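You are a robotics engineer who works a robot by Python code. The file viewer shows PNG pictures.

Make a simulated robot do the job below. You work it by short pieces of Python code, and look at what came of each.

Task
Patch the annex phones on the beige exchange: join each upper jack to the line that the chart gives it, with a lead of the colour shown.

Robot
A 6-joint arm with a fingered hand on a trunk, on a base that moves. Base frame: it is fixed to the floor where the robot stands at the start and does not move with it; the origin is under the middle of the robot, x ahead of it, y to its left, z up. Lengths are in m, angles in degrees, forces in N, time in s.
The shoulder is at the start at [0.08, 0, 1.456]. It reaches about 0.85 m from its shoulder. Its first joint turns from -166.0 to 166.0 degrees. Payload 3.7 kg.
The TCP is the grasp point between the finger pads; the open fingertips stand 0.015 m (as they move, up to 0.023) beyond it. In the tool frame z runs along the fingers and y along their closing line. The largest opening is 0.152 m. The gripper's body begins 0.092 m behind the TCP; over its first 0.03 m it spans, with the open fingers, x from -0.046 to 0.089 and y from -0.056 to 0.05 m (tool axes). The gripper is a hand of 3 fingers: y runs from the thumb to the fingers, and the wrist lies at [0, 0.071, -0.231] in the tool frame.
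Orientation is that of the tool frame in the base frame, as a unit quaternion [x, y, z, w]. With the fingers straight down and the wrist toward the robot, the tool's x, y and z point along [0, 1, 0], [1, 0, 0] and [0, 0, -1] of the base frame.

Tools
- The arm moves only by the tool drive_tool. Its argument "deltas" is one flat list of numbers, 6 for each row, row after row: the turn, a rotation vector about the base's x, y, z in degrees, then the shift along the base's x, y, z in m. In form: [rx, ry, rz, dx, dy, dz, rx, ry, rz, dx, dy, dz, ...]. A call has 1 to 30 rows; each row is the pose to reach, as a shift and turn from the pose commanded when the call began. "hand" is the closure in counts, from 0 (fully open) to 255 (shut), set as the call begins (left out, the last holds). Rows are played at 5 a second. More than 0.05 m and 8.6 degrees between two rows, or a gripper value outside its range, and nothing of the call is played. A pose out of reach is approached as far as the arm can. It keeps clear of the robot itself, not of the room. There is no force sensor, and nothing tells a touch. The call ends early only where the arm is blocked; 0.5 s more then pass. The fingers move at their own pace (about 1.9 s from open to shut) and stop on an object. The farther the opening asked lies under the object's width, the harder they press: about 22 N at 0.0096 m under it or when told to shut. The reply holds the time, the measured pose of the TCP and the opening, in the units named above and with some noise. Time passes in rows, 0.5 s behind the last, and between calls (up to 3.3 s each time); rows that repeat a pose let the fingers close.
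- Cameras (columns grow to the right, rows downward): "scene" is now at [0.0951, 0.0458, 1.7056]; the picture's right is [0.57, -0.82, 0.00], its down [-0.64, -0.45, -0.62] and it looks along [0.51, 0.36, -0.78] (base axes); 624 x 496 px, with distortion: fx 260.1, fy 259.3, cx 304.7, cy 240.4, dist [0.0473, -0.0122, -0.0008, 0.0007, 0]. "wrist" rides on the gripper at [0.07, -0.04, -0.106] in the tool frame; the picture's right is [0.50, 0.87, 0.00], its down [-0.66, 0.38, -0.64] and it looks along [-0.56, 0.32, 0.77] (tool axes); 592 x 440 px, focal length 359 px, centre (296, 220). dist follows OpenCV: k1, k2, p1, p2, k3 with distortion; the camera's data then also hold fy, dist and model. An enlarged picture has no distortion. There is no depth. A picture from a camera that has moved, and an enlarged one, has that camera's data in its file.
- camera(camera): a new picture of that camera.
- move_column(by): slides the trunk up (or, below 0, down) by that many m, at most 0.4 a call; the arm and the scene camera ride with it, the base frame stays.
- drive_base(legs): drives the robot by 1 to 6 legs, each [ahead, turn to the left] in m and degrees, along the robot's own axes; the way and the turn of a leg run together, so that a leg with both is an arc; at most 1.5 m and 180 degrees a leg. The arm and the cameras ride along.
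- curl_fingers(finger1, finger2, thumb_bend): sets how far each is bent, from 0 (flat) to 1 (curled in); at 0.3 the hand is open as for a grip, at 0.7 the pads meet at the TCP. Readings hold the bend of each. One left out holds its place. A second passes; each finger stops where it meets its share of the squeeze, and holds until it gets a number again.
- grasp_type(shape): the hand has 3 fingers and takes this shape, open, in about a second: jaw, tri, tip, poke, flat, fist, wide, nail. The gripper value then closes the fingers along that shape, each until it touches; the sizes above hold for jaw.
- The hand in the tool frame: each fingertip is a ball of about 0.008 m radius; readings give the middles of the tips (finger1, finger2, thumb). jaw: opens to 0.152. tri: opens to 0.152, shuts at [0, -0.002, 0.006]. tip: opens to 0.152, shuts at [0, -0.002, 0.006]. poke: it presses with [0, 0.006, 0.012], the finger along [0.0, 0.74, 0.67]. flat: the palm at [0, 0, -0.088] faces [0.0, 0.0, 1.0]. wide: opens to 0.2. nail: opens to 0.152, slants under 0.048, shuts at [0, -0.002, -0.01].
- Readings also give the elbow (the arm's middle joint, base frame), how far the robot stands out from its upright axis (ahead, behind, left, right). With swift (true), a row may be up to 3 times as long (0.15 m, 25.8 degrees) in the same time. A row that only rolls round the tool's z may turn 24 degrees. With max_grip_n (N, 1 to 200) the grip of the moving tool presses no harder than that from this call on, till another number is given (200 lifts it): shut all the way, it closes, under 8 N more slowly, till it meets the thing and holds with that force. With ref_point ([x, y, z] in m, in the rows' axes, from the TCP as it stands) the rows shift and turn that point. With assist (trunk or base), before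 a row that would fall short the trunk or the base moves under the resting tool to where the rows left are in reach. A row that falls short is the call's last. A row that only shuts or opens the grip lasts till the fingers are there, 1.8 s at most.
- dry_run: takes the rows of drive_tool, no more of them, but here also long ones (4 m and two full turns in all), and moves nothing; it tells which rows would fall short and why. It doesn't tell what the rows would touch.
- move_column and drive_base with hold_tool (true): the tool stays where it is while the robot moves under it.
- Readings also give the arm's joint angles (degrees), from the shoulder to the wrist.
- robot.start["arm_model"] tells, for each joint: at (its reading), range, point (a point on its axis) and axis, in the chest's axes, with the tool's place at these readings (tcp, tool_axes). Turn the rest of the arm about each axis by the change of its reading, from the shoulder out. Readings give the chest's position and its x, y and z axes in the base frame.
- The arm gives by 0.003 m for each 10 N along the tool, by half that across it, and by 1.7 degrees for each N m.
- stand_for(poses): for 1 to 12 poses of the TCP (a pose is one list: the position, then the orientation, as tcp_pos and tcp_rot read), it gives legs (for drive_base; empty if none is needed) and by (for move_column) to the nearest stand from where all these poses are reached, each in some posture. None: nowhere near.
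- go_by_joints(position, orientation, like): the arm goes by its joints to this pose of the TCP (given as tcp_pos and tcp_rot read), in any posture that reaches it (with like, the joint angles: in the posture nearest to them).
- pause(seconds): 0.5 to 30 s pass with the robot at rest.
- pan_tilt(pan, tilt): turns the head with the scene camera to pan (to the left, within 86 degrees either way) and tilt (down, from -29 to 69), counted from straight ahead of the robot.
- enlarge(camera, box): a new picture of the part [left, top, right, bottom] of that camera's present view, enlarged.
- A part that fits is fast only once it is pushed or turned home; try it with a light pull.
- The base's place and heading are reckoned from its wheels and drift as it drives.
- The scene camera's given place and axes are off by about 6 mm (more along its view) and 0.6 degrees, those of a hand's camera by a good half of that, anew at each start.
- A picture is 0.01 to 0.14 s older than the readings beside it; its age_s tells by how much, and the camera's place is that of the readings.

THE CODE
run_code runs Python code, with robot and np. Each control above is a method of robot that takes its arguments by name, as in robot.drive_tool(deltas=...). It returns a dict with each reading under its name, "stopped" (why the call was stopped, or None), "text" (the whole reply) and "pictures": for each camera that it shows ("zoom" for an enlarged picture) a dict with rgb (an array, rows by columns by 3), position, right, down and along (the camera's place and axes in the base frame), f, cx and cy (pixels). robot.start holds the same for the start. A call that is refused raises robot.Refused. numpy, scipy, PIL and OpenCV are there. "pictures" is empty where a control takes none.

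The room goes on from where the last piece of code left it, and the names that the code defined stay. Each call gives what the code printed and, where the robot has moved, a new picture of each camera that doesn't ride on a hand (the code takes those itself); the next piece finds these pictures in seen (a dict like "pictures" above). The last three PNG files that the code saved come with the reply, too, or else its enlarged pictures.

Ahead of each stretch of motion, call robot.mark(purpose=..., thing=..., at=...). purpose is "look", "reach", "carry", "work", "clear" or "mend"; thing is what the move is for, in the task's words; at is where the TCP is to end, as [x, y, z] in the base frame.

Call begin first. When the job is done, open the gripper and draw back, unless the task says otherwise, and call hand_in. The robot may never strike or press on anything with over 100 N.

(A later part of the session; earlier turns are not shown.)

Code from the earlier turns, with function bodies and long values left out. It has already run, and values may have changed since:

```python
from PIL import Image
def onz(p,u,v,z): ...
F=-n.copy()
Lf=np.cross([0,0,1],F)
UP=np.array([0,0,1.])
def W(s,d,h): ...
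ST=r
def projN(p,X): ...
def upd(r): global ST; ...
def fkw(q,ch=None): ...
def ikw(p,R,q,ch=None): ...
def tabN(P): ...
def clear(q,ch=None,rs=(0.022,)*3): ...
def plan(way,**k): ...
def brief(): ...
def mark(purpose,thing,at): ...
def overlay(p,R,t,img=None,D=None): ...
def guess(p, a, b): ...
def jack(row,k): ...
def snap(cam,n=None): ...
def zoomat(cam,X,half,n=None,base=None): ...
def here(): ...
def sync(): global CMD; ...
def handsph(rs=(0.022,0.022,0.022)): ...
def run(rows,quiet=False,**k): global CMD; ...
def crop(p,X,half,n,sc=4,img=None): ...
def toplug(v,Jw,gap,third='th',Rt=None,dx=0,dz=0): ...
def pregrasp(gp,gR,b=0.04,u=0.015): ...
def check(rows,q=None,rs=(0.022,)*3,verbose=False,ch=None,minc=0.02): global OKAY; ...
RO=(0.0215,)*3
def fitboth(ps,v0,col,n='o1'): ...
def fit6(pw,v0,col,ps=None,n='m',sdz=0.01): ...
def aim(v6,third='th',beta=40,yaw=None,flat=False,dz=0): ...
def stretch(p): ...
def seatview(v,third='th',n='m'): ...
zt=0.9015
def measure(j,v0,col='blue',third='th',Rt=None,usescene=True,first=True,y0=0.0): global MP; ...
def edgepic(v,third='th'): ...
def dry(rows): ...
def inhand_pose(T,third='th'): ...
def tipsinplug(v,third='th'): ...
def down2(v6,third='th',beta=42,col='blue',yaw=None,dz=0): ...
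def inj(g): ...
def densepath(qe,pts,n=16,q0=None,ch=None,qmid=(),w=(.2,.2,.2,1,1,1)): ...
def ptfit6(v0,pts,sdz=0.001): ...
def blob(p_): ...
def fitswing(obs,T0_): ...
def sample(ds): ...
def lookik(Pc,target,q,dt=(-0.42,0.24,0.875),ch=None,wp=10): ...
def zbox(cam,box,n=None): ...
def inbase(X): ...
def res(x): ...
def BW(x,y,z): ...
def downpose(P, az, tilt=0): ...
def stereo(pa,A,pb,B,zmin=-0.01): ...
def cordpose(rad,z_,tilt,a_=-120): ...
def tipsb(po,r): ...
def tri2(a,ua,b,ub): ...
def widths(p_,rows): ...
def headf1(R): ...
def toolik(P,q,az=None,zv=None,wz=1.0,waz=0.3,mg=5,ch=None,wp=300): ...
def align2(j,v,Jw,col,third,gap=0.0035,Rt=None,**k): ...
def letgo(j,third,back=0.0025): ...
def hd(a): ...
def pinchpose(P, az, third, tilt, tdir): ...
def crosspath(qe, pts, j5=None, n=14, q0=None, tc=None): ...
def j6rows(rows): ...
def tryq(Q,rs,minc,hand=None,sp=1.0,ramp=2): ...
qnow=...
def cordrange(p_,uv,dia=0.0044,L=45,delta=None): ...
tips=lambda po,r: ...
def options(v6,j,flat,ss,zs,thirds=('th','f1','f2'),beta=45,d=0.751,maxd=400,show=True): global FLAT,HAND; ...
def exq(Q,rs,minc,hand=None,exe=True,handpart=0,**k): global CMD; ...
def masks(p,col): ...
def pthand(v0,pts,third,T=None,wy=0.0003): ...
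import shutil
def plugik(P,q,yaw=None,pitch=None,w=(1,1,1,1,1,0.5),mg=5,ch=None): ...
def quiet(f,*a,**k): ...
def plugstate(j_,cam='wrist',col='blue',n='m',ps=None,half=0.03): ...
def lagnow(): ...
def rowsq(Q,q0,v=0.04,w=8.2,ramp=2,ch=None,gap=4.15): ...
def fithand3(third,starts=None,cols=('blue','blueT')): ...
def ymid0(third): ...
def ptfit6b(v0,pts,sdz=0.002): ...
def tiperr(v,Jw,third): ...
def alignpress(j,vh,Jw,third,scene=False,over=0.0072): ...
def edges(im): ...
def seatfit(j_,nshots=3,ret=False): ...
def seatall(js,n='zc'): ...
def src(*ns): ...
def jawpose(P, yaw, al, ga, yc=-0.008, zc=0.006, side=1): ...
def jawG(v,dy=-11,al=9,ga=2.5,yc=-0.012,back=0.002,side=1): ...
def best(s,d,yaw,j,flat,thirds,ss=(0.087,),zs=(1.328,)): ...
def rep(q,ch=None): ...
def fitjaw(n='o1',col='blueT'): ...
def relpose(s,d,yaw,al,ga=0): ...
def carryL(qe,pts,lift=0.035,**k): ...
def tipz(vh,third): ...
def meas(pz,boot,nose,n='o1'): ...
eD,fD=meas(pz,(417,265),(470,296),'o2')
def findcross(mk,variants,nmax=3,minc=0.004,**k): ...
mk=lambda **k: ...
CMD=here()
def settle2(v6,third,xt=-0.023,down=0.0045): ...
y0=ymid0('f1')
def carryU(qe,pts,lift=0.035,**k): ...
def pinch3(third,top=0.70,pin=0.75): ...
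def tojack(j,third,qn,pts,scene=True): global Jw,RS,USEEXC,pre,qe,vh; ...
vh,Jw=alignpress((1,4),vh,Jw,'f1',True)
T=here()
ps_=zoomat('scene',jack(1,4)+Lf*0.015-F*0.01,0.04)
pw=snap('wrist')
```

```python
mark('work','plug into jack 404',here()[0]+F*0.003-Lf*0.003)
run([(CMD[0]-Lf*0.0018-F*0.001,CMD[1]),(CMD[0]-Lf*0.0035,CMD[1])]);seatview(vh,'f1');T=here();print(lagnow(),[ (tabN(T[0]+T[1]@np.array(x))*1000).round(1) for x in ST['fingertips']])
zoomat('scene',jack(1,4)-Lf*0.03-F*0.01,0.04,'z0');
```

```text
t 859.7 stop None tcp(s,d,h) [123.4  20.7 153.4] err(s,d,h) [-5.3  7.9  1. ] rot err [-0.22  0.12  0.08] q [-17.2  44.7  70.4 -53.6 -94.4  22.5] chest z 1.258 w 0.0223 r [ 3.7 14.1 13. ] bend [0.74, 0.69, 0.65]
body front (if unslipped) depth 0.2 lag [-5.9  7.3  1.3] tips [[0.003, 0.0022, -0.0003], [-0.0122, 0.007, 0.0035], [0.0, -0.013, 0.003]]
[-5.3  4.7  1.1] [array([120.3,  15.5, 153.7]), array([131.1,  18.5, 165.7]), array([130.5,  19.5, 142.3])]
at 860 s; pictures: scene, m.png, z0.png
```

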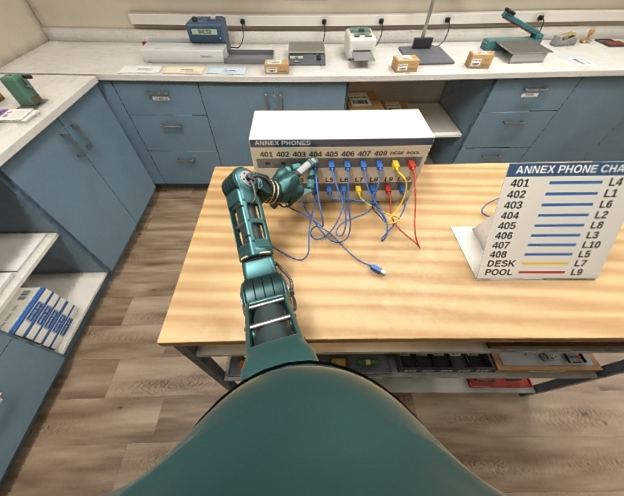

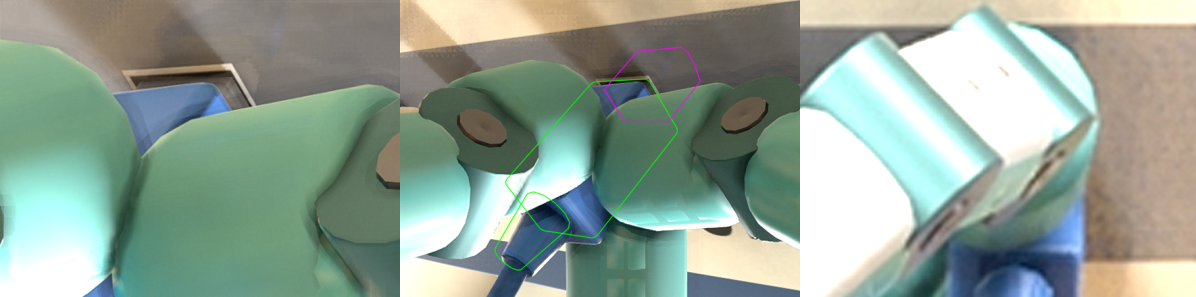

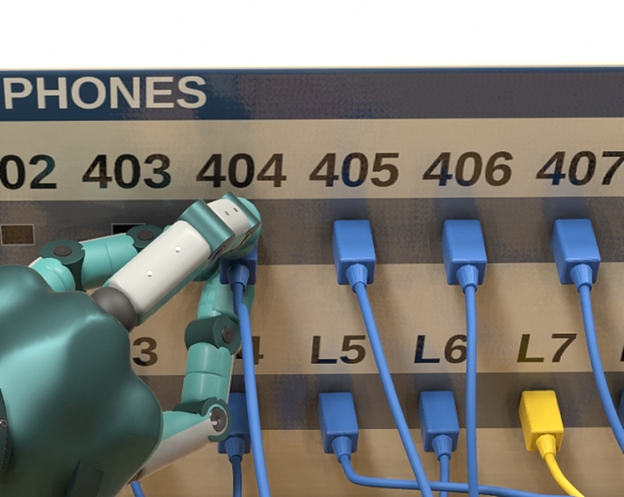

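```python
seatview(vh,'f1');a,l=edgepic(vh,'f1');Image.fromarray(a).save('o2.png');print(lagnow())
```

```text
body front (if unslipped) depth -2.3 lag [-5.2  4.8  1.1] tips [[0.003, 0.0022, -0.0003], [-0.0122, 0.007, 0.0035], [0.0, -0.013, 0.003]]
[-5.2  4.8  1.1]
at 860 s; pictures: m.png, o2.png
```

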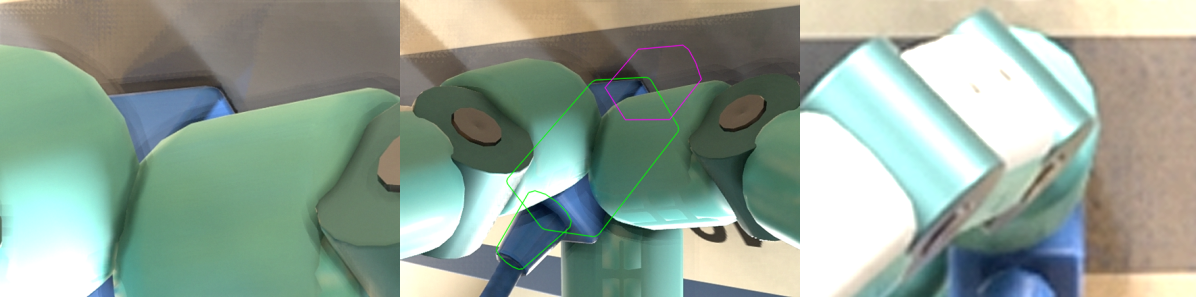

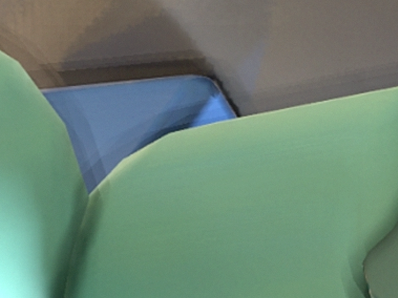

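```python
a,la=edgepic(vh,'f1');run(plan([(CMD[0]-F*0.008+Lf*0.004+UP*0.0008,CMD[1])],v=0.005,ramp=1),quiet=True);c,lc=edgepic(vh,'f1');print(la,lc,ST['fingertips']);Image.fromarray(np.hstack([a,c])).save('m.png')
```

```text
[-5.2  4.8  1.1] [-0.1 -2.  -0.2] [[0.0031, 0.0016, 0.0006], [-0.0122, 0.007, 0.0035], [0.0, -0.013, 0.003]]
at 861 s; pictures: scene, m.png
```

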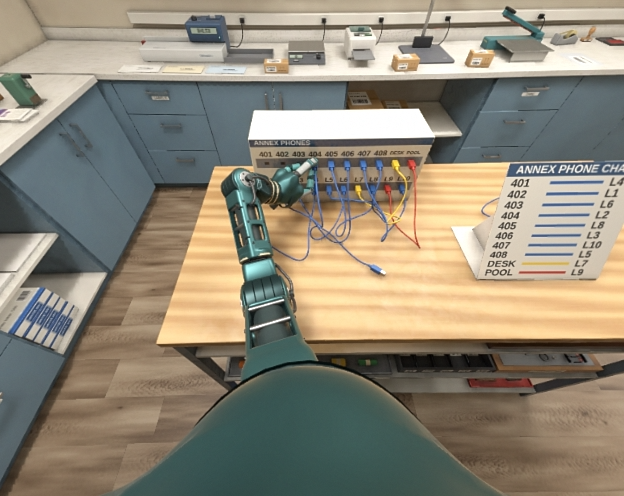

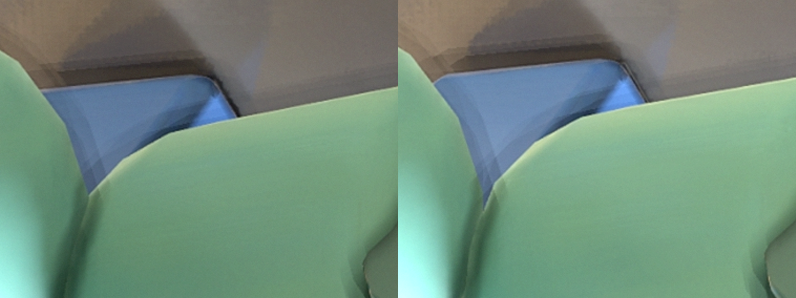

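```python
letgo((1,4),'f1',back=0.0025);print(lagnow());USEEXC=False
pz=zoomat('scene',W(0.2,0.17,0.02),0.2,'z1')
p=zoomat('scene',eD[:3],0.035);r=fitboth([p],guess(p,projN(p,eD[:3]-hd(-128)*0.02),projN(p,eD[:3]+hd(-128)*0.025)),'blueT')
```

```text
t 863.3 stop None tcp(s,d,h) [124.5  17.4 154.3] err(s,d,h) [-0.2 -0.8  1.1] rot err [-0.22  0.    0.14] q [-17.3  44.7  70.9 -53.7 -94.4  22.2] chest z 1.2588 w 0.0097 r [10.4 21.3 18.5] bend [0.7, 0.64, 0.63]
[-0.6 -1.1  1.3]
edge [295.2 273.3] yaw -128.8 rms 0.250
flat [295.7 272.5] yaw -128.2 rms 0.461
at 863 s; pictures: scene, z1.png, o1.png
```

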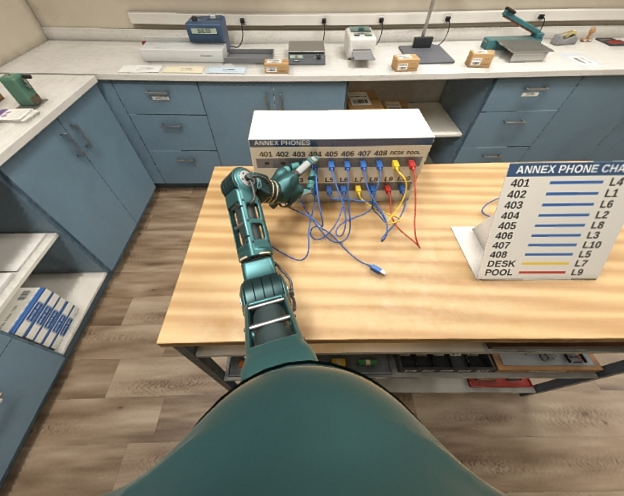

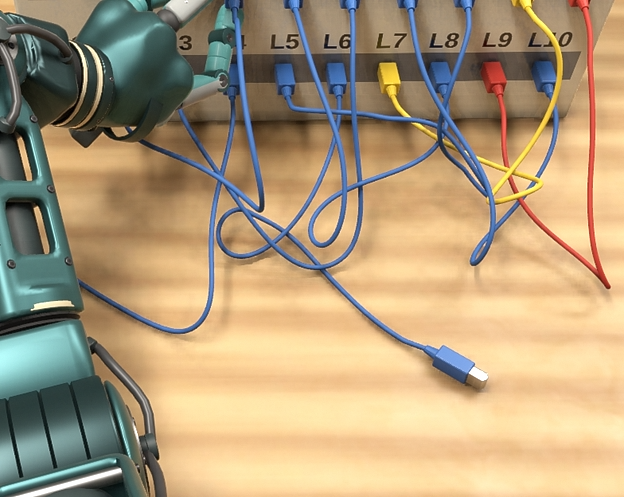

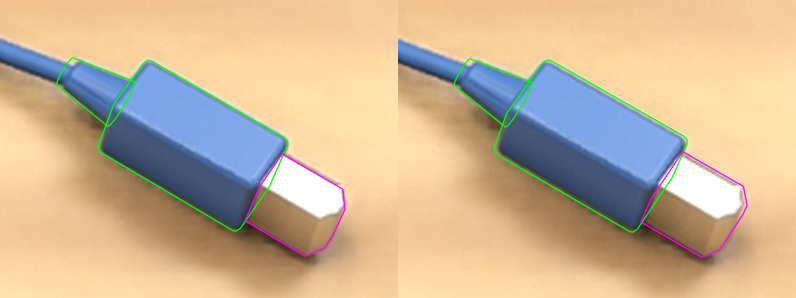

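```python
v6=np.r_[r[0][:2],zt+0.0075,r[0][2],0,0];g=aim(v6,'f1',44);pr=pregrasp(*g,b=0.03,u=0.012);qp,e=ikw(*pr,np.array([1,38,90,-39,-105,153.]));print(qp.round(0))
sync();q0=ikw(*CMD,qnow())[0];zb=CMD[1][:,2];RS=tuple(np.hypot(*x[:2]) for x in ST['fingertips'])
qa=ikw(CMD[0]-zb*0.015,CMD[1],q0)[0];qb=ikw(CMD[0]-zb*0.04,CMD[1],qa)[0]
Q=[qa,qb]+densepath(qp,[(0.115,0.14,0.19),(0.19,0.21,0.17),(0.25,0.24,0.11)],q0=qb,n=16)
qr=exq(Q,RS,0.008,exe=False,v=0.04)
for q in qr[::2]:
    p_,R_,ps=fkw(q);S_=np.array([tabN(p_+R_@np.array(x[0]))-np.array([0,0,x[1]]) for x in handsph(RO)]);m=(S_[:,0]>0.11)&(S_[:,1]<0.2)
    print(q.round(0),tabN(p_).round(3),'low over cords',S_[m][np.argmin(S_[m][:,2]+S_[m][:,1]*0.6)].round(3) if m.any() else None,{k:v[0] for k,v in clear(q,None,RS).items() if v[0]<0.05})
```

```text
[   2.   37.   91.  -37. -105.  153.]
sync [-0.6 -1.1  1.3] [-0.14 -0.05  0.2 ]
OK [] rows 23 ikerr 0.0000 margin 10 (22, 4) maxstep 7 q_end [   2.   37.   91.  -37. -105.  153.] {'table': (0.033, 'tip', 22), 'exch': (0.005, 'tip', 0), 'plugs': (-0.002, 'tip', 0)}
parts [23]
[-18.  44.  73. -54. -95.  22.] [0.118 0.025 0.155] low over cords [0.126 0.047 0.114] {'exch': 0.005, 'plugs': -0.002}
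[ -22.   38.   85.  -55. -100.   26.] [0.098 0.066 0.165] low over cords [0.111 0.069 0.174] {'exch': 0.046, 'plugs': 0.025}
[ -23.   35.   94.  -54. -101.   38.] [0.102 0.098 0.181] low over cords [0.117 0.106 0.186] {}
[ -24.   32.  101.  -52. -101.   50.] [0.111 0.13  0.189] low over cords [0.116 0.124 0.159] {'table': 0.044}
[ -24.   30.  106.  -51. -102.   63.] [0.13  0.161 0.188] low over cords [0.115 0.156 0.143] {'table': 0.04}
[ -21.   29.  110.  -49. -103.   76.] [0.162 0.19  0.18 ] low over cords [0.111 0.181 0.125] {'table': 0.038}
[ -18.   29.  112.  -47. -103.   89.] [0.193 0.211 0.168] low over cords [0.139 0.187 0.124] {'table': 0.036}
[ -13.   30.  109.  -45. -104.  102.] [0.222 0.226 0.146] low over cords [0.17  0.187 0.113] {'table': 0.036}
[  -8.   32.  104.  -43. -104.  117.] [0.246 0.237 0.116] low over cords [0.202 0.187 0.093] {'table': 0.04}
[  -4.   34.   98.  -41. -105.  131.] [0.261 0.246 0.09 ] low over cords [0.229 0.186 0.077] {'table': 0.047}
[   0.   36.   93.  -39. -105.  146.] [0.271 0.253 0.066] low over cords [0.254 0.188 0.061] {'table': 0.045}
[   2.   37.   91.  -37. -105.  153.] [0.273 0.256 0.053] low over cords [0.264 0.189 0.053] {'table': 0.033}
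at 863 s; pictures: none, as the robot has not moved
```

```python
rows,qr=rowsq(Q,q0,v=0.04);assert dry(rows);mark('reach','plug for 403',g[0])
run(rows[:3],quiet=True) if False else None
run(rows,hand=211);sync()
pw=zoomat('wrist',v6[:3],0.035);v=fit6(pw,v6,'blueT',n='o1',sdz=0.0005);print(tabN(v[:3])-tabN(v6[:3]))
assert np.linalg.norm(v[:2]-v6[:2])<0.006 and abs(v[3]-v6[3])<5
v6=np.r_[v[:2],zt+0.0075,(v[3]+v6[3])/2,0,0];v=down2(v6,'f1',44,'blueT');print(lagnow())
```

```text
t 868.3 stop None tcp(s,d,h) [273.9 258.6  53.6] err(s,d,h) [0.5 2.6 0.2] rot err [ 0.12 -0.11  0.22] q [   2.2   36.6   92.1  -37.3 -105.3  152.9] chest z 1.2588 w 0.0259 r [22.4 21.  20.7] bend [0.63, 0.63, 0.63]
sync [0.1 3.8 0.1] [ 0.19 -0.24  0.29]
centre [295.2 275.3   7.5] yaw -131.1 pitch -1.5 roll 2.3 rms 0.224
lowest body, nose mm -0.6 1.9
[ 0.0001  0.0019 -0.    ]
OK [] rows 5 ikerr 0.0000 margin 10 (0, 4) maxstep 1 q_end [   5.   33.   91.  -36. -101.  155.] {'table': (-0.0, 'tip', 4)}
t 870.1 stop None tcp(s,d,h) [290.5 268.5  19.9] err(s,d,h) [ 0.1 -2.7 -0.7] rot err [ 0.08 -0.13  0.09] q [   4.4   33.2   90.5  -36.3 -101.   155.2] chest z 1.2588 w 0.0259 r [22.4 21.  20.7] bend [0.63, 0.63, 0.63]
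centre [294.  272.4   7.7] yaw -131.0 pitch -1.8 roll 0.3 rms 0.196
lowest body, nose mm -0.2 2.4
tips [[0.0, 0.8, 23.5], [-22.1, -18.4, 0.6], [-24.0, 17.9, 0.4]] h [np.float64(31.6), np.float64(8.0), np.float64(7.9)]
[-1.3 -3.4 -1. ]
at 870 s; pictures: scene, o1.png, m.png
```

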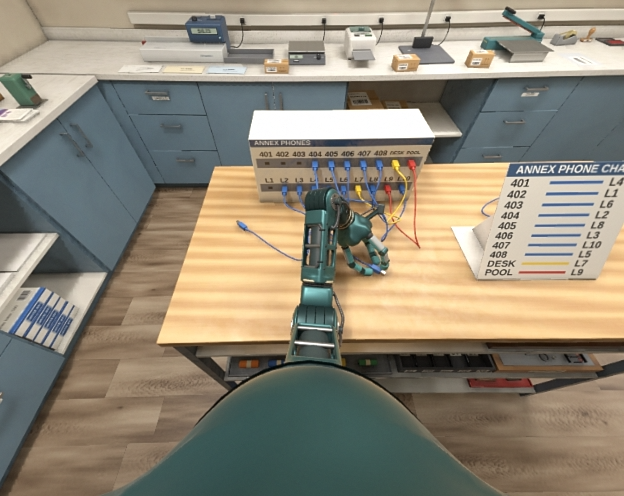

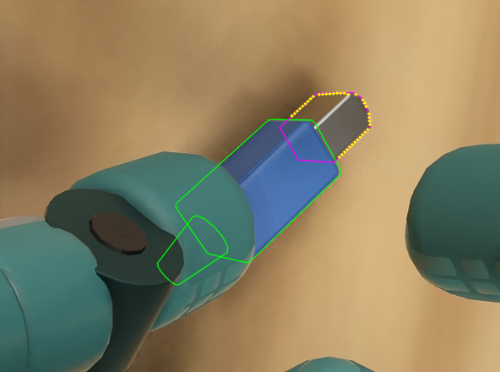

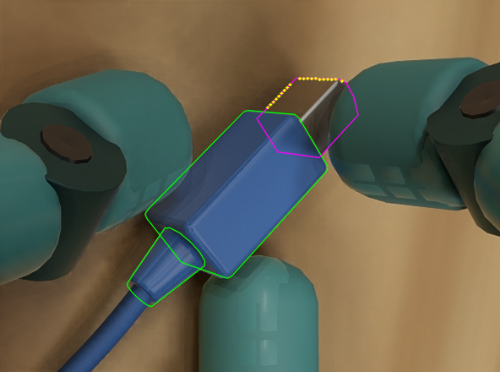

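```python
v[4]=0;settle2(v,'f1',xt=-0.0232,down=0.003)
T=here();print('tips h',[round(float((T[0]+T[1]@np.array(x))[2]-zt)*1000,1) for x in ST['fingertips']],lagnow())
vh=fithand3('f1',[np.array([0,y0,0.002,0,0,0]),np.array([0.001,y0,0.002,-4,0,0])]);shutil.copy('o1.png','o2.png');R_,t_=inhand_pose(T,'f1')(vh);print('plug front/rear h',round(t_[2]-zt,4),round((t_-R_[:,0]*0.0273)[2]-zt,4))
tz=tipz(vh,'f1')[1:]
if tz[:,2].max()<4.9 and tz[:,0].max()<-17 and tz[:,0].min()>-25.5 and ST['fingertips'][0][2]<0.003:
    vh[3]=(vh[3]+1)/2;tojack((1,3),'f1',[-23,42,73,-57,-98,29],[(0.235,0.245,0.12),(0.13,0.18,0.185)])
```

```text
settle [-0.1  0.3 -2.9]
tips [[-15.3, 0.2, 14.2], [-22.3, -12.0, 2.5], [-23.7, 13.0, 1.2]] h [np.float64(21.9), np.float64(10.2), np.float64(9.0)]
t 872.9 stop None tcp(s,d,h) [288.  267.2  19.4] err(s,d,h) [-2.5 -3.8  1.7] rot err [-0.18  0.39 -0.4 ] q [   4.2   33.4   89.4  -36.7 -100.9  155.8] chest z 1.2588 w 0.0183 r [ 2.9 13.1 13.9] bend [0.74, 0.69, 0.65]
[[0.0025, 0.0014, -0.0015], [-0.0112, 0.0068, 0.0043], [-0.0002, -0.0139, 0.0046]]
tips h [22.1, 11.5, 10.6] [-1.2 -3.4  1.3]
in hand [0.6 0.4 1.6] [-3.6 -1.1  1.4] rms 0.20
tips in plug frame [[-19.7, 0.0, 14.6], [-21.6, -11.8, 4.3], [-22.4, 11.6, 2.9]]
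plug front/rear h 0.0075 0.0075
[ -24.   45.   68.  -58. -100.   30.]
OK [] rows 24 ikerr 0.0000 margin 11 (20, 4) maxstep 8 q_end [ -24.   45.   68.  -58. -100.   30.] {'table': (0.005, 'tip', 0), 'exch': (0.028, 'fing', 23), 'plugs': (0.032, 'tip', 23)}
parts [24]
t 878.2 stop None tcp(s,d,h) [ 80.6  42.5 153.1] err(s,d,h) [ 0.4 -1.8  0.8] rot err [ 0.23 -0.27  0.24] q [-23.5  45.1  68.4 -58.1 -99.9  29.7] chest z 1.2588 w 0.0122 r [ 0.6 14.  14.2] bend [0.75, 0.68, 0.66]
sync [ 0.5 -1.4  0.6] [ 0.27 -0.2   0.25]
in hand [ 3.1 -1.3 -3.9] [ 1.1 -0.3 -1.8] rms 0.34
tips in plug frame [[-24.4, 1.5, 17.8], [-24.6, -10.6, 7.9], [-23.7, 13.8, 8.7]]
grid [((1, 2), 0.5, [-1.3, 0.3]), ((1, 3), 0.5, [-1.0, 0.5])] offset(right,nearer,up) [-1.4  0.4  0.3]
inhand [ 2.5 -0.7 -2.7] [ 2.2 -0.7 -0.9] rms 0.30 nE [36, 6]
tip-jack (right,gap,up) [8.3 6.7 1.5] rot(F,up,left) [-2.1 -3.3  0.2]
at 878 s; pictures: scene, o1.png, o3.png, m.png
```

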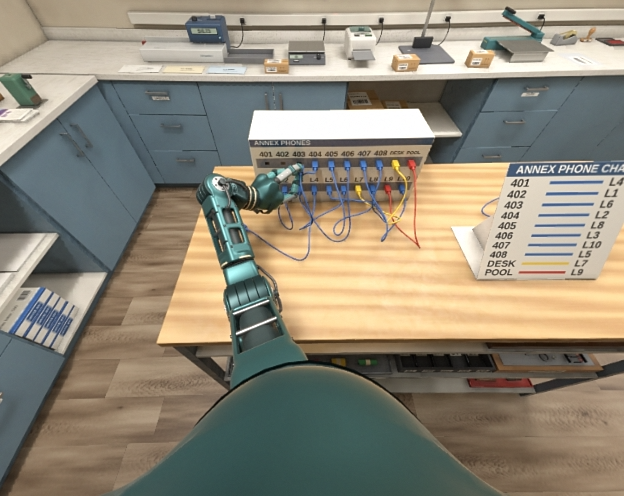

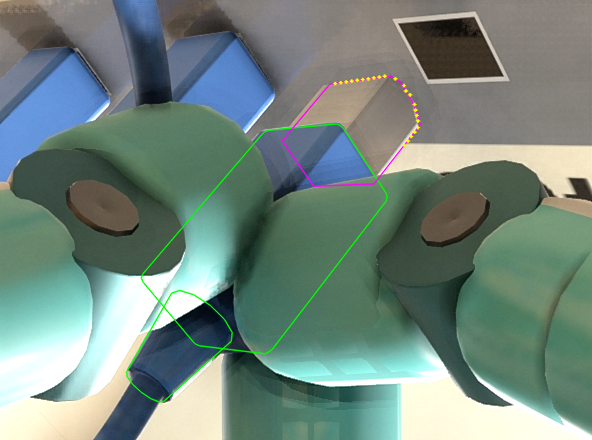

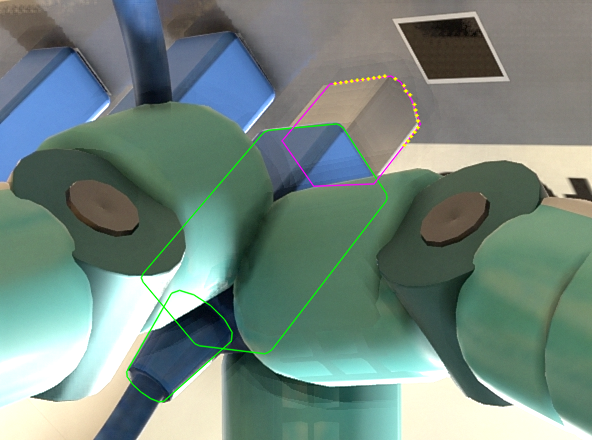

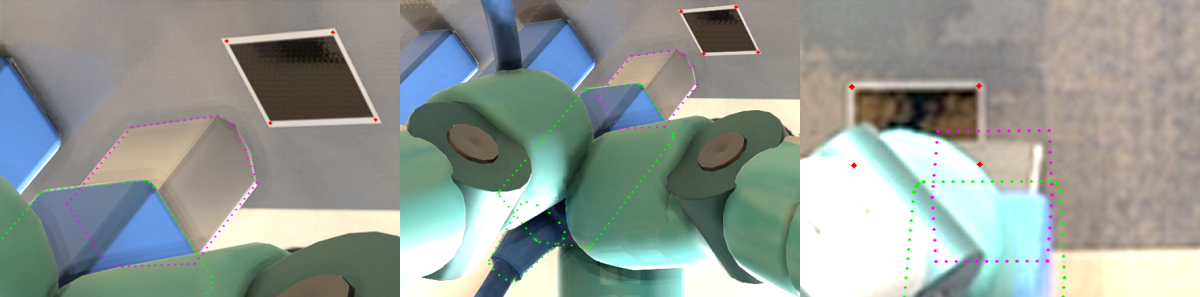

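```python
upd(robot.curl_fingers(finger1=0.72));brief();print(ST['fingertips'])
v1=fithand3('f1',[vh,vh+np.array([0.0005,0,-0.001,0,0,0])],('blue',));shutil.copy('o1.png','o3.png')
if ST['fingertips'][2][1]<-0.011:
    vh,Jw,T=measure((1,3),v1,'blue','f1',usescene=True,first=False);tipsinplug(vh,'f1')
    vh,Jw,T=align2((1,3),vh,Jw,'blue','f1',usescene=True);shutil.copy('m.png','o2.png');e,a=tiperr(vh,Jw,'f1')
    if abs(e[0])<2.6 and abs(e[2])<2.6 and e[1]>1 and a<4:
        a_=toplug(vh,Jw,0.0015,'f1');b_=toplug(vh,Jw,-0.0100,'f1');rows=[a_]+[(a_[0]+(b_[0]-a_[0])*t,b_[1]) for t in (0.2,0.55,0.85,1)]
        run(rows);seatview(vh,'f1')
else: snap('wrist','m')
```

```text
t 879.1 stop None tcp(s,d,h) [ 80.1  42.4 152.9] err(s,d,h) [-0.6 -0.6 -0.1] rot err [-0.16  0.04 -0.17] q [ -23.5   45.2   68.4  -58.1 -100.    29.6] chest z 1.2588 w 0.0022 r [ 5.2 14.  14.2] bend [0.72, 0.68, 0.66]
[[0.0049, 0.0017, 0.0039], [-0.0123, 0.0066, 0.0049], [0.0005, -0.0142, 0.0058]]
in hand [ 3.4 -1.3 -3.2] [ 1.  -0.6 -0.3] rms 0.34
tips in plug frame [[-17.9, 2.3, 17.9], [-24.9, -10.6, 7.5], [-24.0, 13.8, 7.6]]
grid [((1, 2), 0.5, [-1.3, 0.4]), ((1, 3), 0.5, [-1.0, 0.6])] offset(right,nearer,up) [-1.4  0.3  0.3]
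inhand [ 3.2 -1.4 -3.3] [-0.2 -0.4 -0.4] rms 0.36 nE [29, 4]
tip-jack (right,gap,up) [6.8 5.7 1.6] rot(F,up,left) [-1.6 -0.8  0.6]
tips in plug frame [[-17.6, 2.3, 17.8], [-24.8, -10.5, 7.6], [-23.8, 13.9, 7.7]]
OK [] rows 3 ikerr 0.0000 margin 15 (0, 4) maxstep 1 q_end [ -24.   45.   69.  -57. -100.   30.] {'table': (0.063, 'cam', 0), 'exch': (0.025, 'fing', 1), 'plugs': (0.033, 'tip', 0)}
sync [ 0.3 -1.9 -1.2] [-0.4   0.16 -0.06]
grid [((1, 1), 0.25, [-1.0, -0.1]), ((1, 2), 0.5, [-1.3, 0.2]), ((1, 3), 0.29, [-1.5, 0.4])] offset(right,nearer,up) [-0.8 -0.6  0.8]
inhand [ 2.9 -0.4 -1.6] [ 3.4 -2.4  0.7] rms 0.24 nE [14, 3]
tip-jack (right,gap,up) [ 0.4  3.3 -1.5] rot(F,up,left) [ 0.6 -3.7 -1.8]
tips in plug frame [[-18.0, 1.8, 16.5], [-24.1, -11.5, 6.1], [-24.0, 13.0, 5.8]]
at 880 s; pictures: scene, o3.png, m.png, o2.png
```

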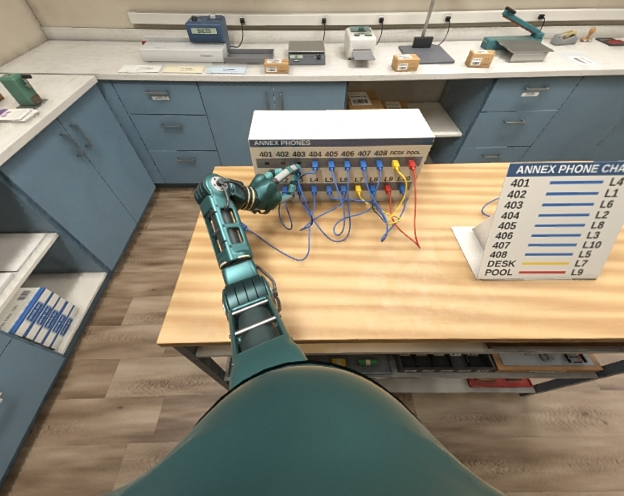

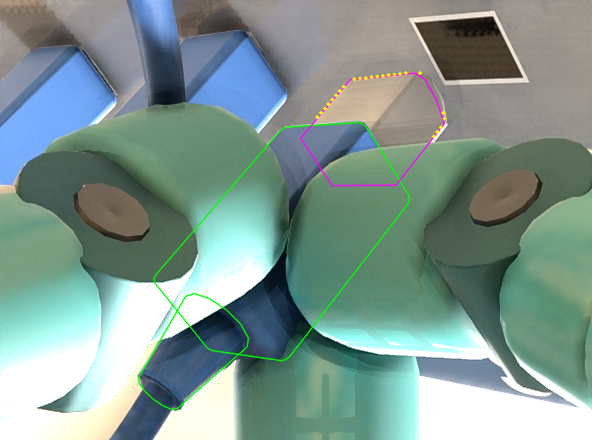

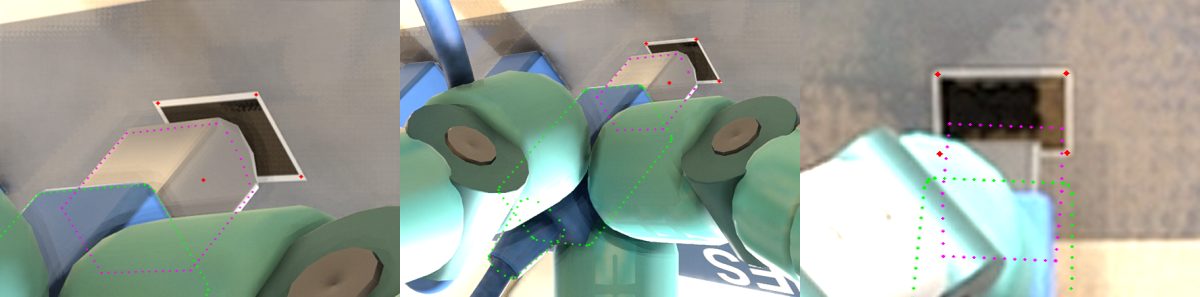

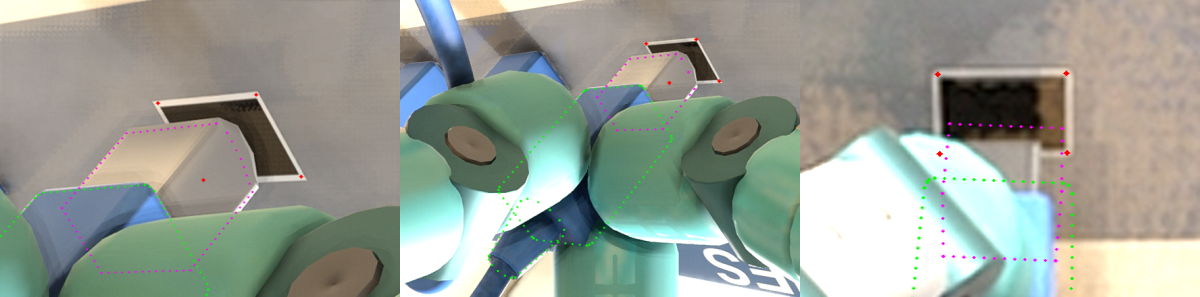

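```python
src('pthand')
T=here();R_,t_=inhand_pose(T,'f1')(vh)
pwA=zoomat('wrist',t_+R_[:,0]*0.002,0.016);Image.fromarray(stretch(pwA)['rgb'] if isinstance(stretch(pwA),dict) else stretch(pwA)).resize((1184,880)).save('z0.png')
psA=zoomat('scene',t_-R_[:,0]*0.005,0.03);u,v_=projN(psA,t_-R_[:,0]*0.008);u0,v0_=int(u)-70,int(v_)-70;print(u0,v0_)
Image.fromarray(psA['rgb'][v0_:v0_+140,u0:u0+140]).resize((980,980),Image.BICUBIC).save('z1.png')
```

```text
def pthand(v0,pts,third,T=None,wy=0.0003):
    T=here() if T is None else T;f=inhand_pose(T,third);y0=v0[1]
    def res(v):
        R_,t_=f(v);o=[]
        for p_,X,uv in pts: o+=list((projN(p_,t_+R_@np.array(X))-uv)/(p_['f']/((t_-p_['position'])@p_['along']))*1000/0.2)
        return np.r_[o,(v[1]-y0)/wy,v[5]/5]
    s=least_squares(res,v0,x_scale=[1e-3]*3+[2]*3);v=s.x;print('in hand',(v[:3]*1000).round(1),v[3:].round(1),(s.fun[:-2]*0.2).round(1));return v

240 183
at 880 s; pictures: z0.png, z1.png
```

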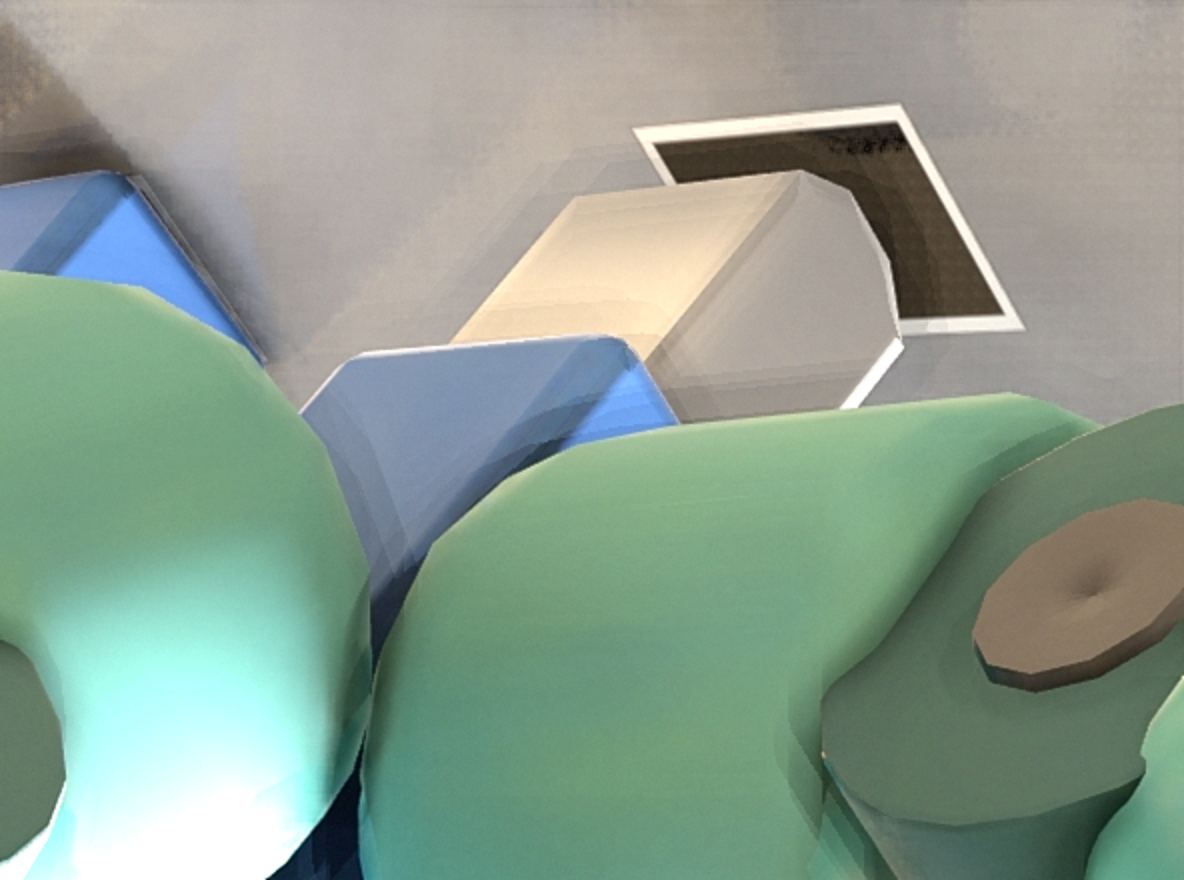

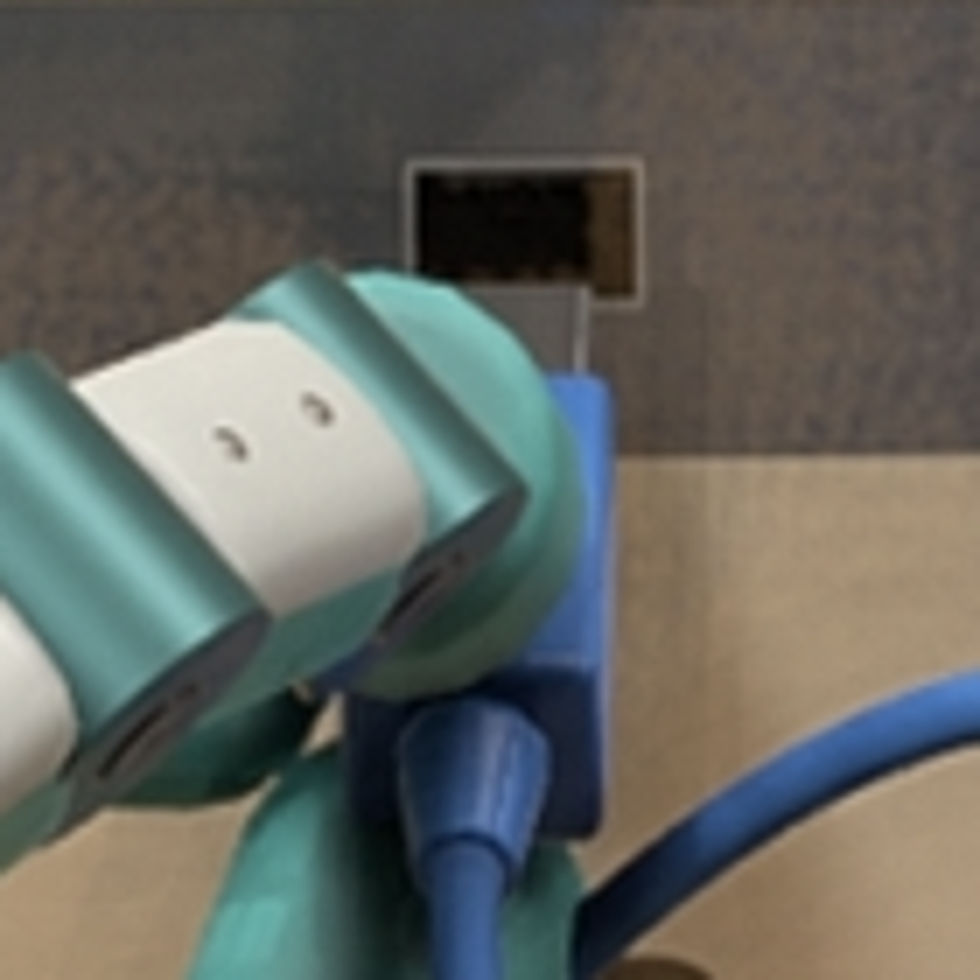

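```python
sc=lambda x,y:np.array([240+x/7-0.5,183+y/7-0.5]);wr=lambda x,y:np.array([x/2-0.25,y/2-0.25])
off=sc(523.5,232.5)-projN(psA,Jw);print('scene offset px',off,'wrist rim',wr(np.mean([634,900,1026,760]),np.mean([128,104,330,340])),projN(pwA,Jw))
m=lambda *a:np.array(a)*1e-3
pts=[(pwA,m(10.3,3.9,5.75),wr(802,172)),(pwA,m(10.3,3.9,-5.75),wr(577,197)),(pwA,m(10.3,-3.9,5.75),wr(903,343)),(pwA,m(0,6.25,7.5),wr(620,331)),(pwA,m(0,6.25,-7.5),wr(354,354)),
     (psA,m(13.3,-2.5,-5.75),sc(587,287)-off),(psA,m(0,-6.25,-7.5),sc(612,374)-off),(psA,m(-27.3,-6.25,-7.5),sc(608,668)-off),(psA,m(-27.3,6.25,-7.5),sc(602,840)-off),(psA,m(-27.3,6.25,7.5),sc(345,829)-off)]
v0=vh.copy();v0[1]=ymid0('f1');v2=pthand(v0,pts,'f1',wy=0.001);print(tiperr(v2,Jw,'f1'));tipsinplug(v2,'f1')
R_,t_=inhand_pose(here(),'f1')(v2);Image.fromarray(overlay(pwA,R_,t_)).save('o1.png')
```

```text
scene offset px [1.6317 2.5994] wrist rim [414.75 112.5 ] [412.5714 112.2677]
in hand [ 1.8  0.1 -0.6] [ 0.7 -0.4  0.9] [-0.3  0.4 -0.3  0.1 -0.4  0.5  0.6 -0.3 -0.2 -0.7 -0.2 -0.  -0.1 -0.3
 -0.1 -0.5  0.1  0.  -0.1  0.4]
(array([-2.3231,  4.0826, -3.2672]), np.float64(1.3439522056228679))
tips in plug frame [[-16.3, 1.2, 15.3], [-23.3, -11.9, 5.2], [-22.3, 12.5, 4.8]]
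at 880 s; pictures: o1.png
```

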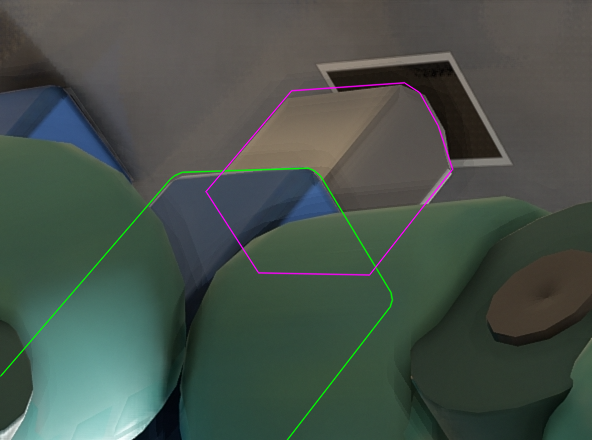

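```python
vh=v2;rows=plan([toplug(vh,Jw,0.0018,'f1')],v=0.005,w=3.5,ramp=1.5);assert dry(rows);run(rows,quiet=True);sync()
def twoviews(vh,third):
    global pwA,psA,u0,v0_
    T=here();R_,t_=inhand_pose(T,third)(vh)
    pwA=zoomat('wrist',t_+R_[:,0]*0.002,0.016);s_=stretch(pwA);Image.fromarray(s_['rgb'] if isinstance(s_,dict) else s_).resize((1184,880)).save('z0.png')
    psA=zoomat('scene',t_-R_[:,0]*0.005,0.03);u,v_=projN(psA,t_-R_[:,0]*0.008);u0,v0_=int(u)-70,int(v_)-70
    Image.fromarray(psA['rgb'][v0_:v0_+140,u0:u0+140]).resize((980,980),Image.BICUBIC).save('z1.png')
twoviews(vh,'f1');print(tiperr(vh,Jw,'f1'))
```

```text
sync [-1.5 -0.2 -1. ] [ 0.01 -0.1  -0.17]
(array([-1.3978,  1.6882, -0.9762]), np.float64(0.19225650910444292))
at 881 s; pictures: scene, z0.png, z1.png
```

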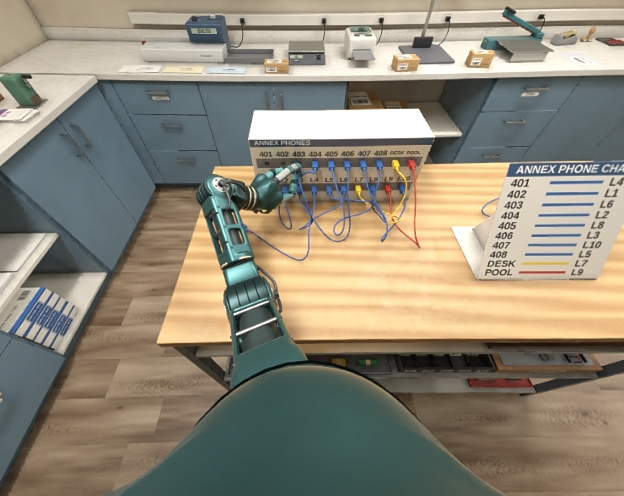

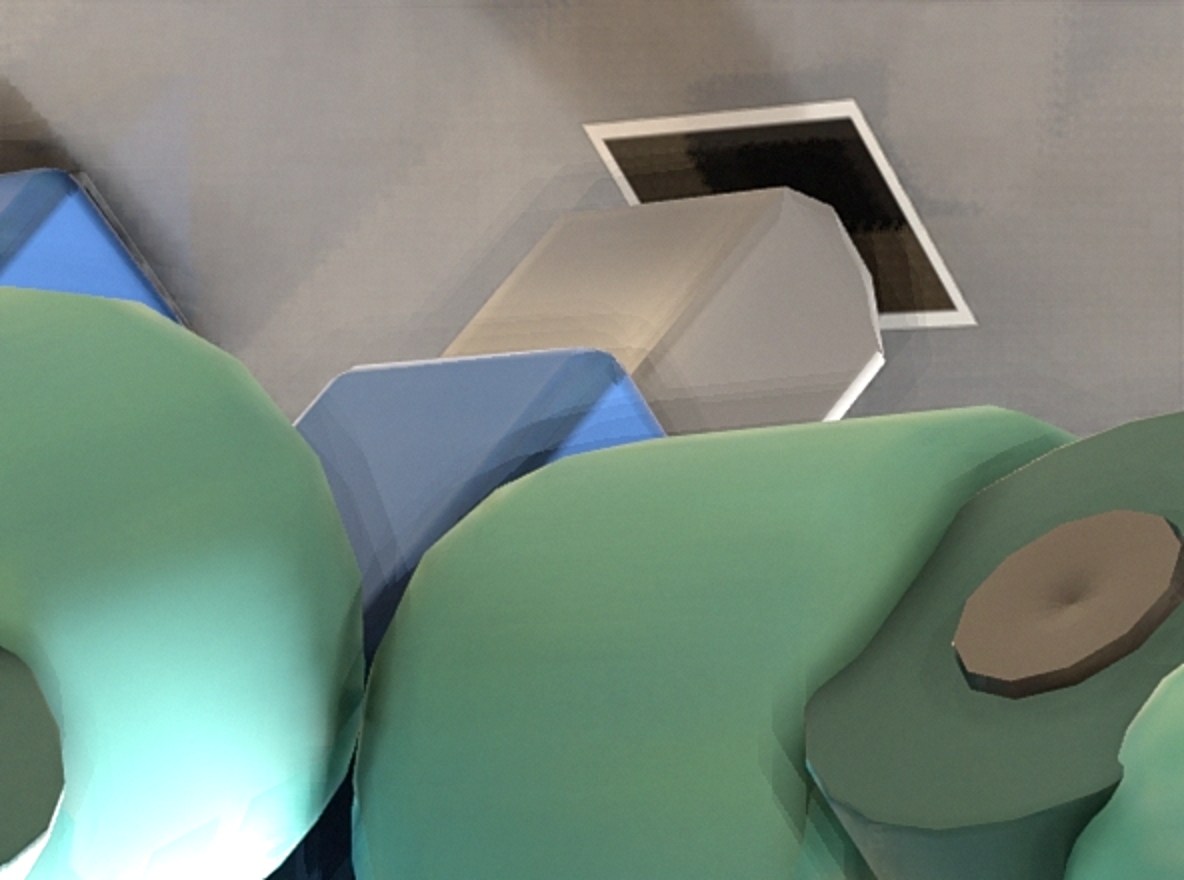

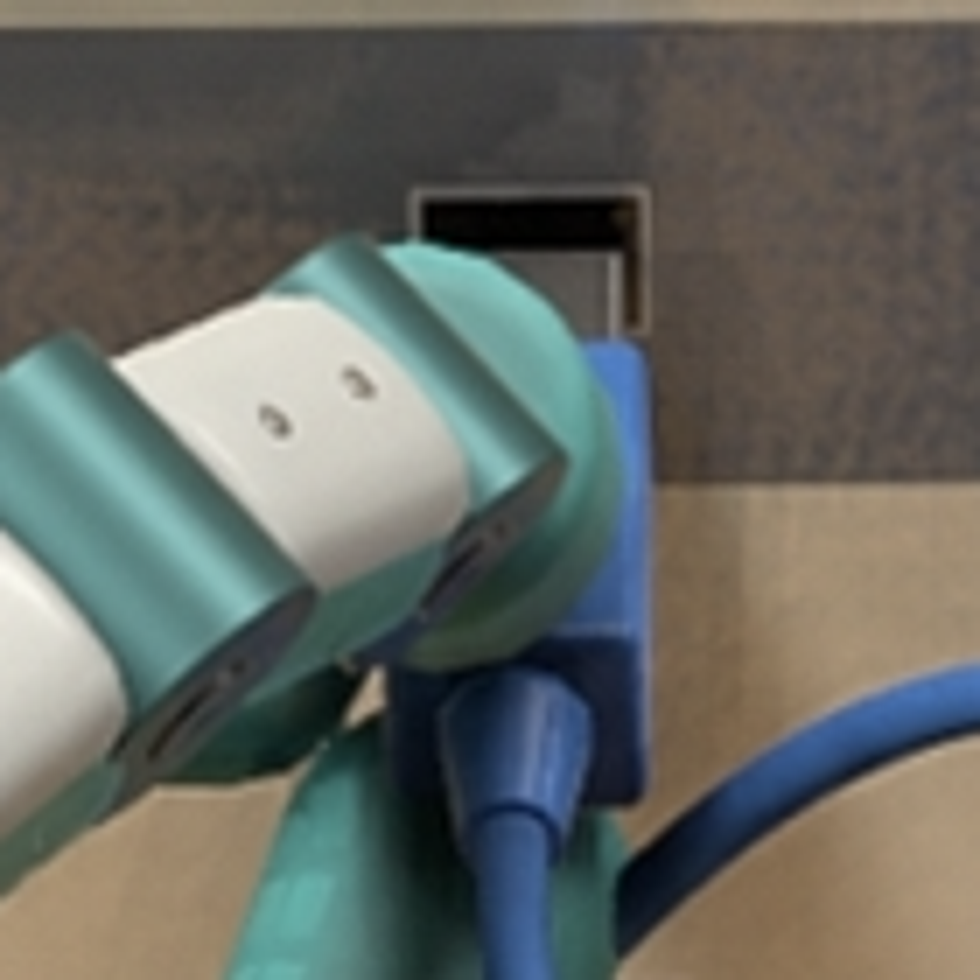

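```python
def press2(d0,gap,over=0.0072,side=0.0022,third='f1',pull=None):
    a=(CMD[0]+d0,CMD[1]);L=gap+0.0133+over;rows=[a]
    for t in (0.08,0.25,0.45,0.65,0.82,0.94,1.0): rows.append((a[0]+F*L*t-Lf*side*np.clip((L*t-gap-0.008)/(L-gap-0.008),0,1),a[1]))
    check(rows,rs=RS,minc=-0.006);assert OKAY and dry(rows);run(rows);seatview(vh,third)
mark('work','plug into jack 403',toplug(vh,Jw,-0.0133,'f1')[0]);press2(-Lf*0.0008+UP*0.0006,0.0017)
```

```text
OK [] rows 8 ikerr 0.0000 margin 17 (0, 4) maxstep 2 q_end [-22.  49.  60. -57. -95.  33.] {'table': (0.062, 'cam', 0), 'exch': (-0.001, 'fing', 7), 'plugs': (0.033, 'tip', 7)}
t 882.6 stop None tcp(s,d,h) [ 77.5  20.5 153.7] err(s,d,h) [-1.2  5.9  1.2] rot err [ 0.05  0.16 -0.26] q [-22.7  48.6  61.  -56.7 -95.9  32.4] chest z 1.2585 w 0.0022 r [ 5.2 12.8 14.2] bend [0.72, 0.68, 0.66]
body front (if unslipped) depth -2.2 lag [-1.8  5.6 -0.3] tips [[0.0049, 0.0017, 0.0039], [-0.0112, 0.0061, 0.0058], [0.0005, -0.0142, 0.0058]]
at 883 s; pictures: scene, m.png
```

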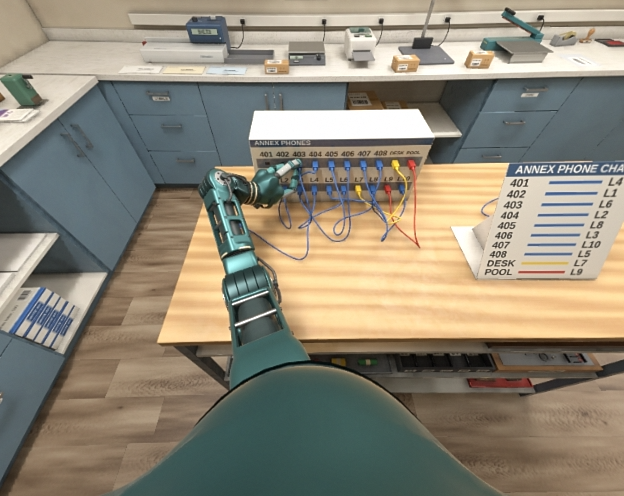

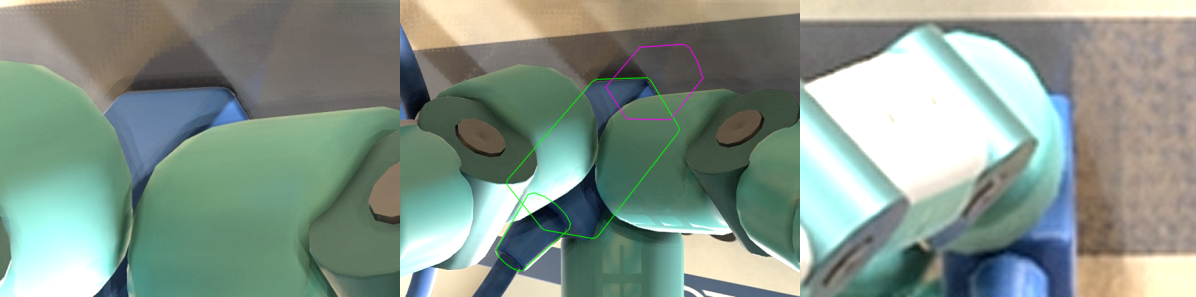

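```python
a,la=edgepic(vh,'f1');run(plan([(CMD[0]-F*0.0088+Lf*0.0015,CMD[1])],v=0.005,ramp=1),quiet=True);c,lc=edgepic(vh,'f1');print(la,lc,ST['fingertips']);Image.fromarray(np.hstack([a,c])).save('m.png')
```

```text
[-1.8  5.6 -0.3] [ 0.1 -2.1  0.3] [[0.0049, 0.0017, 0.0039], [-0.0112, 0.0061, 0.0058], [0.0005, -0.0142, 0.0058]]
at 883 s; pictures: scene, m.png
```

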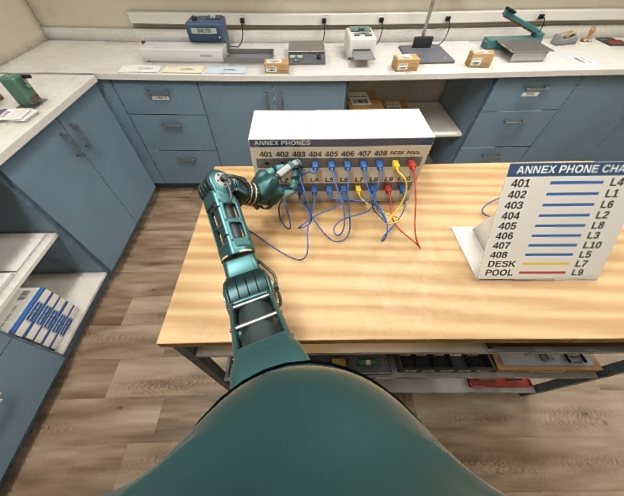

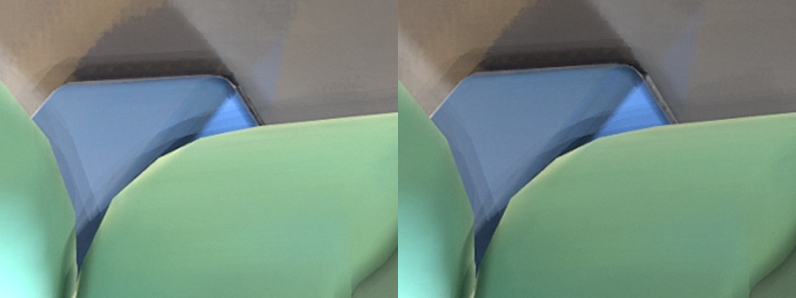

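```python
letgo((1,3),'f1',back=0.0028);print(lagnow());USEEXC=False
zoomat('scene',W(0.09,0.07,0.1),0.09,'z0');snap('wrist','z1');
```

```text
t 884.9 stop None tcp(s,d,h) [ 78.5  20.9 154.4] err(s,d,h) [1.3 0.2 1.9] rot err [-0.01  0.08  0.07] q [-22.6  48.   62.6 -56.7 -96.1  31.5] chest z 1.2586 w 0.0131 r [10.1 19.8 22.4] bend [0.69, 0.64, 0.62]
[ 2.9 -0.7  1.5]
at 885 s; pictures: scene, z0.png, z1.png
```

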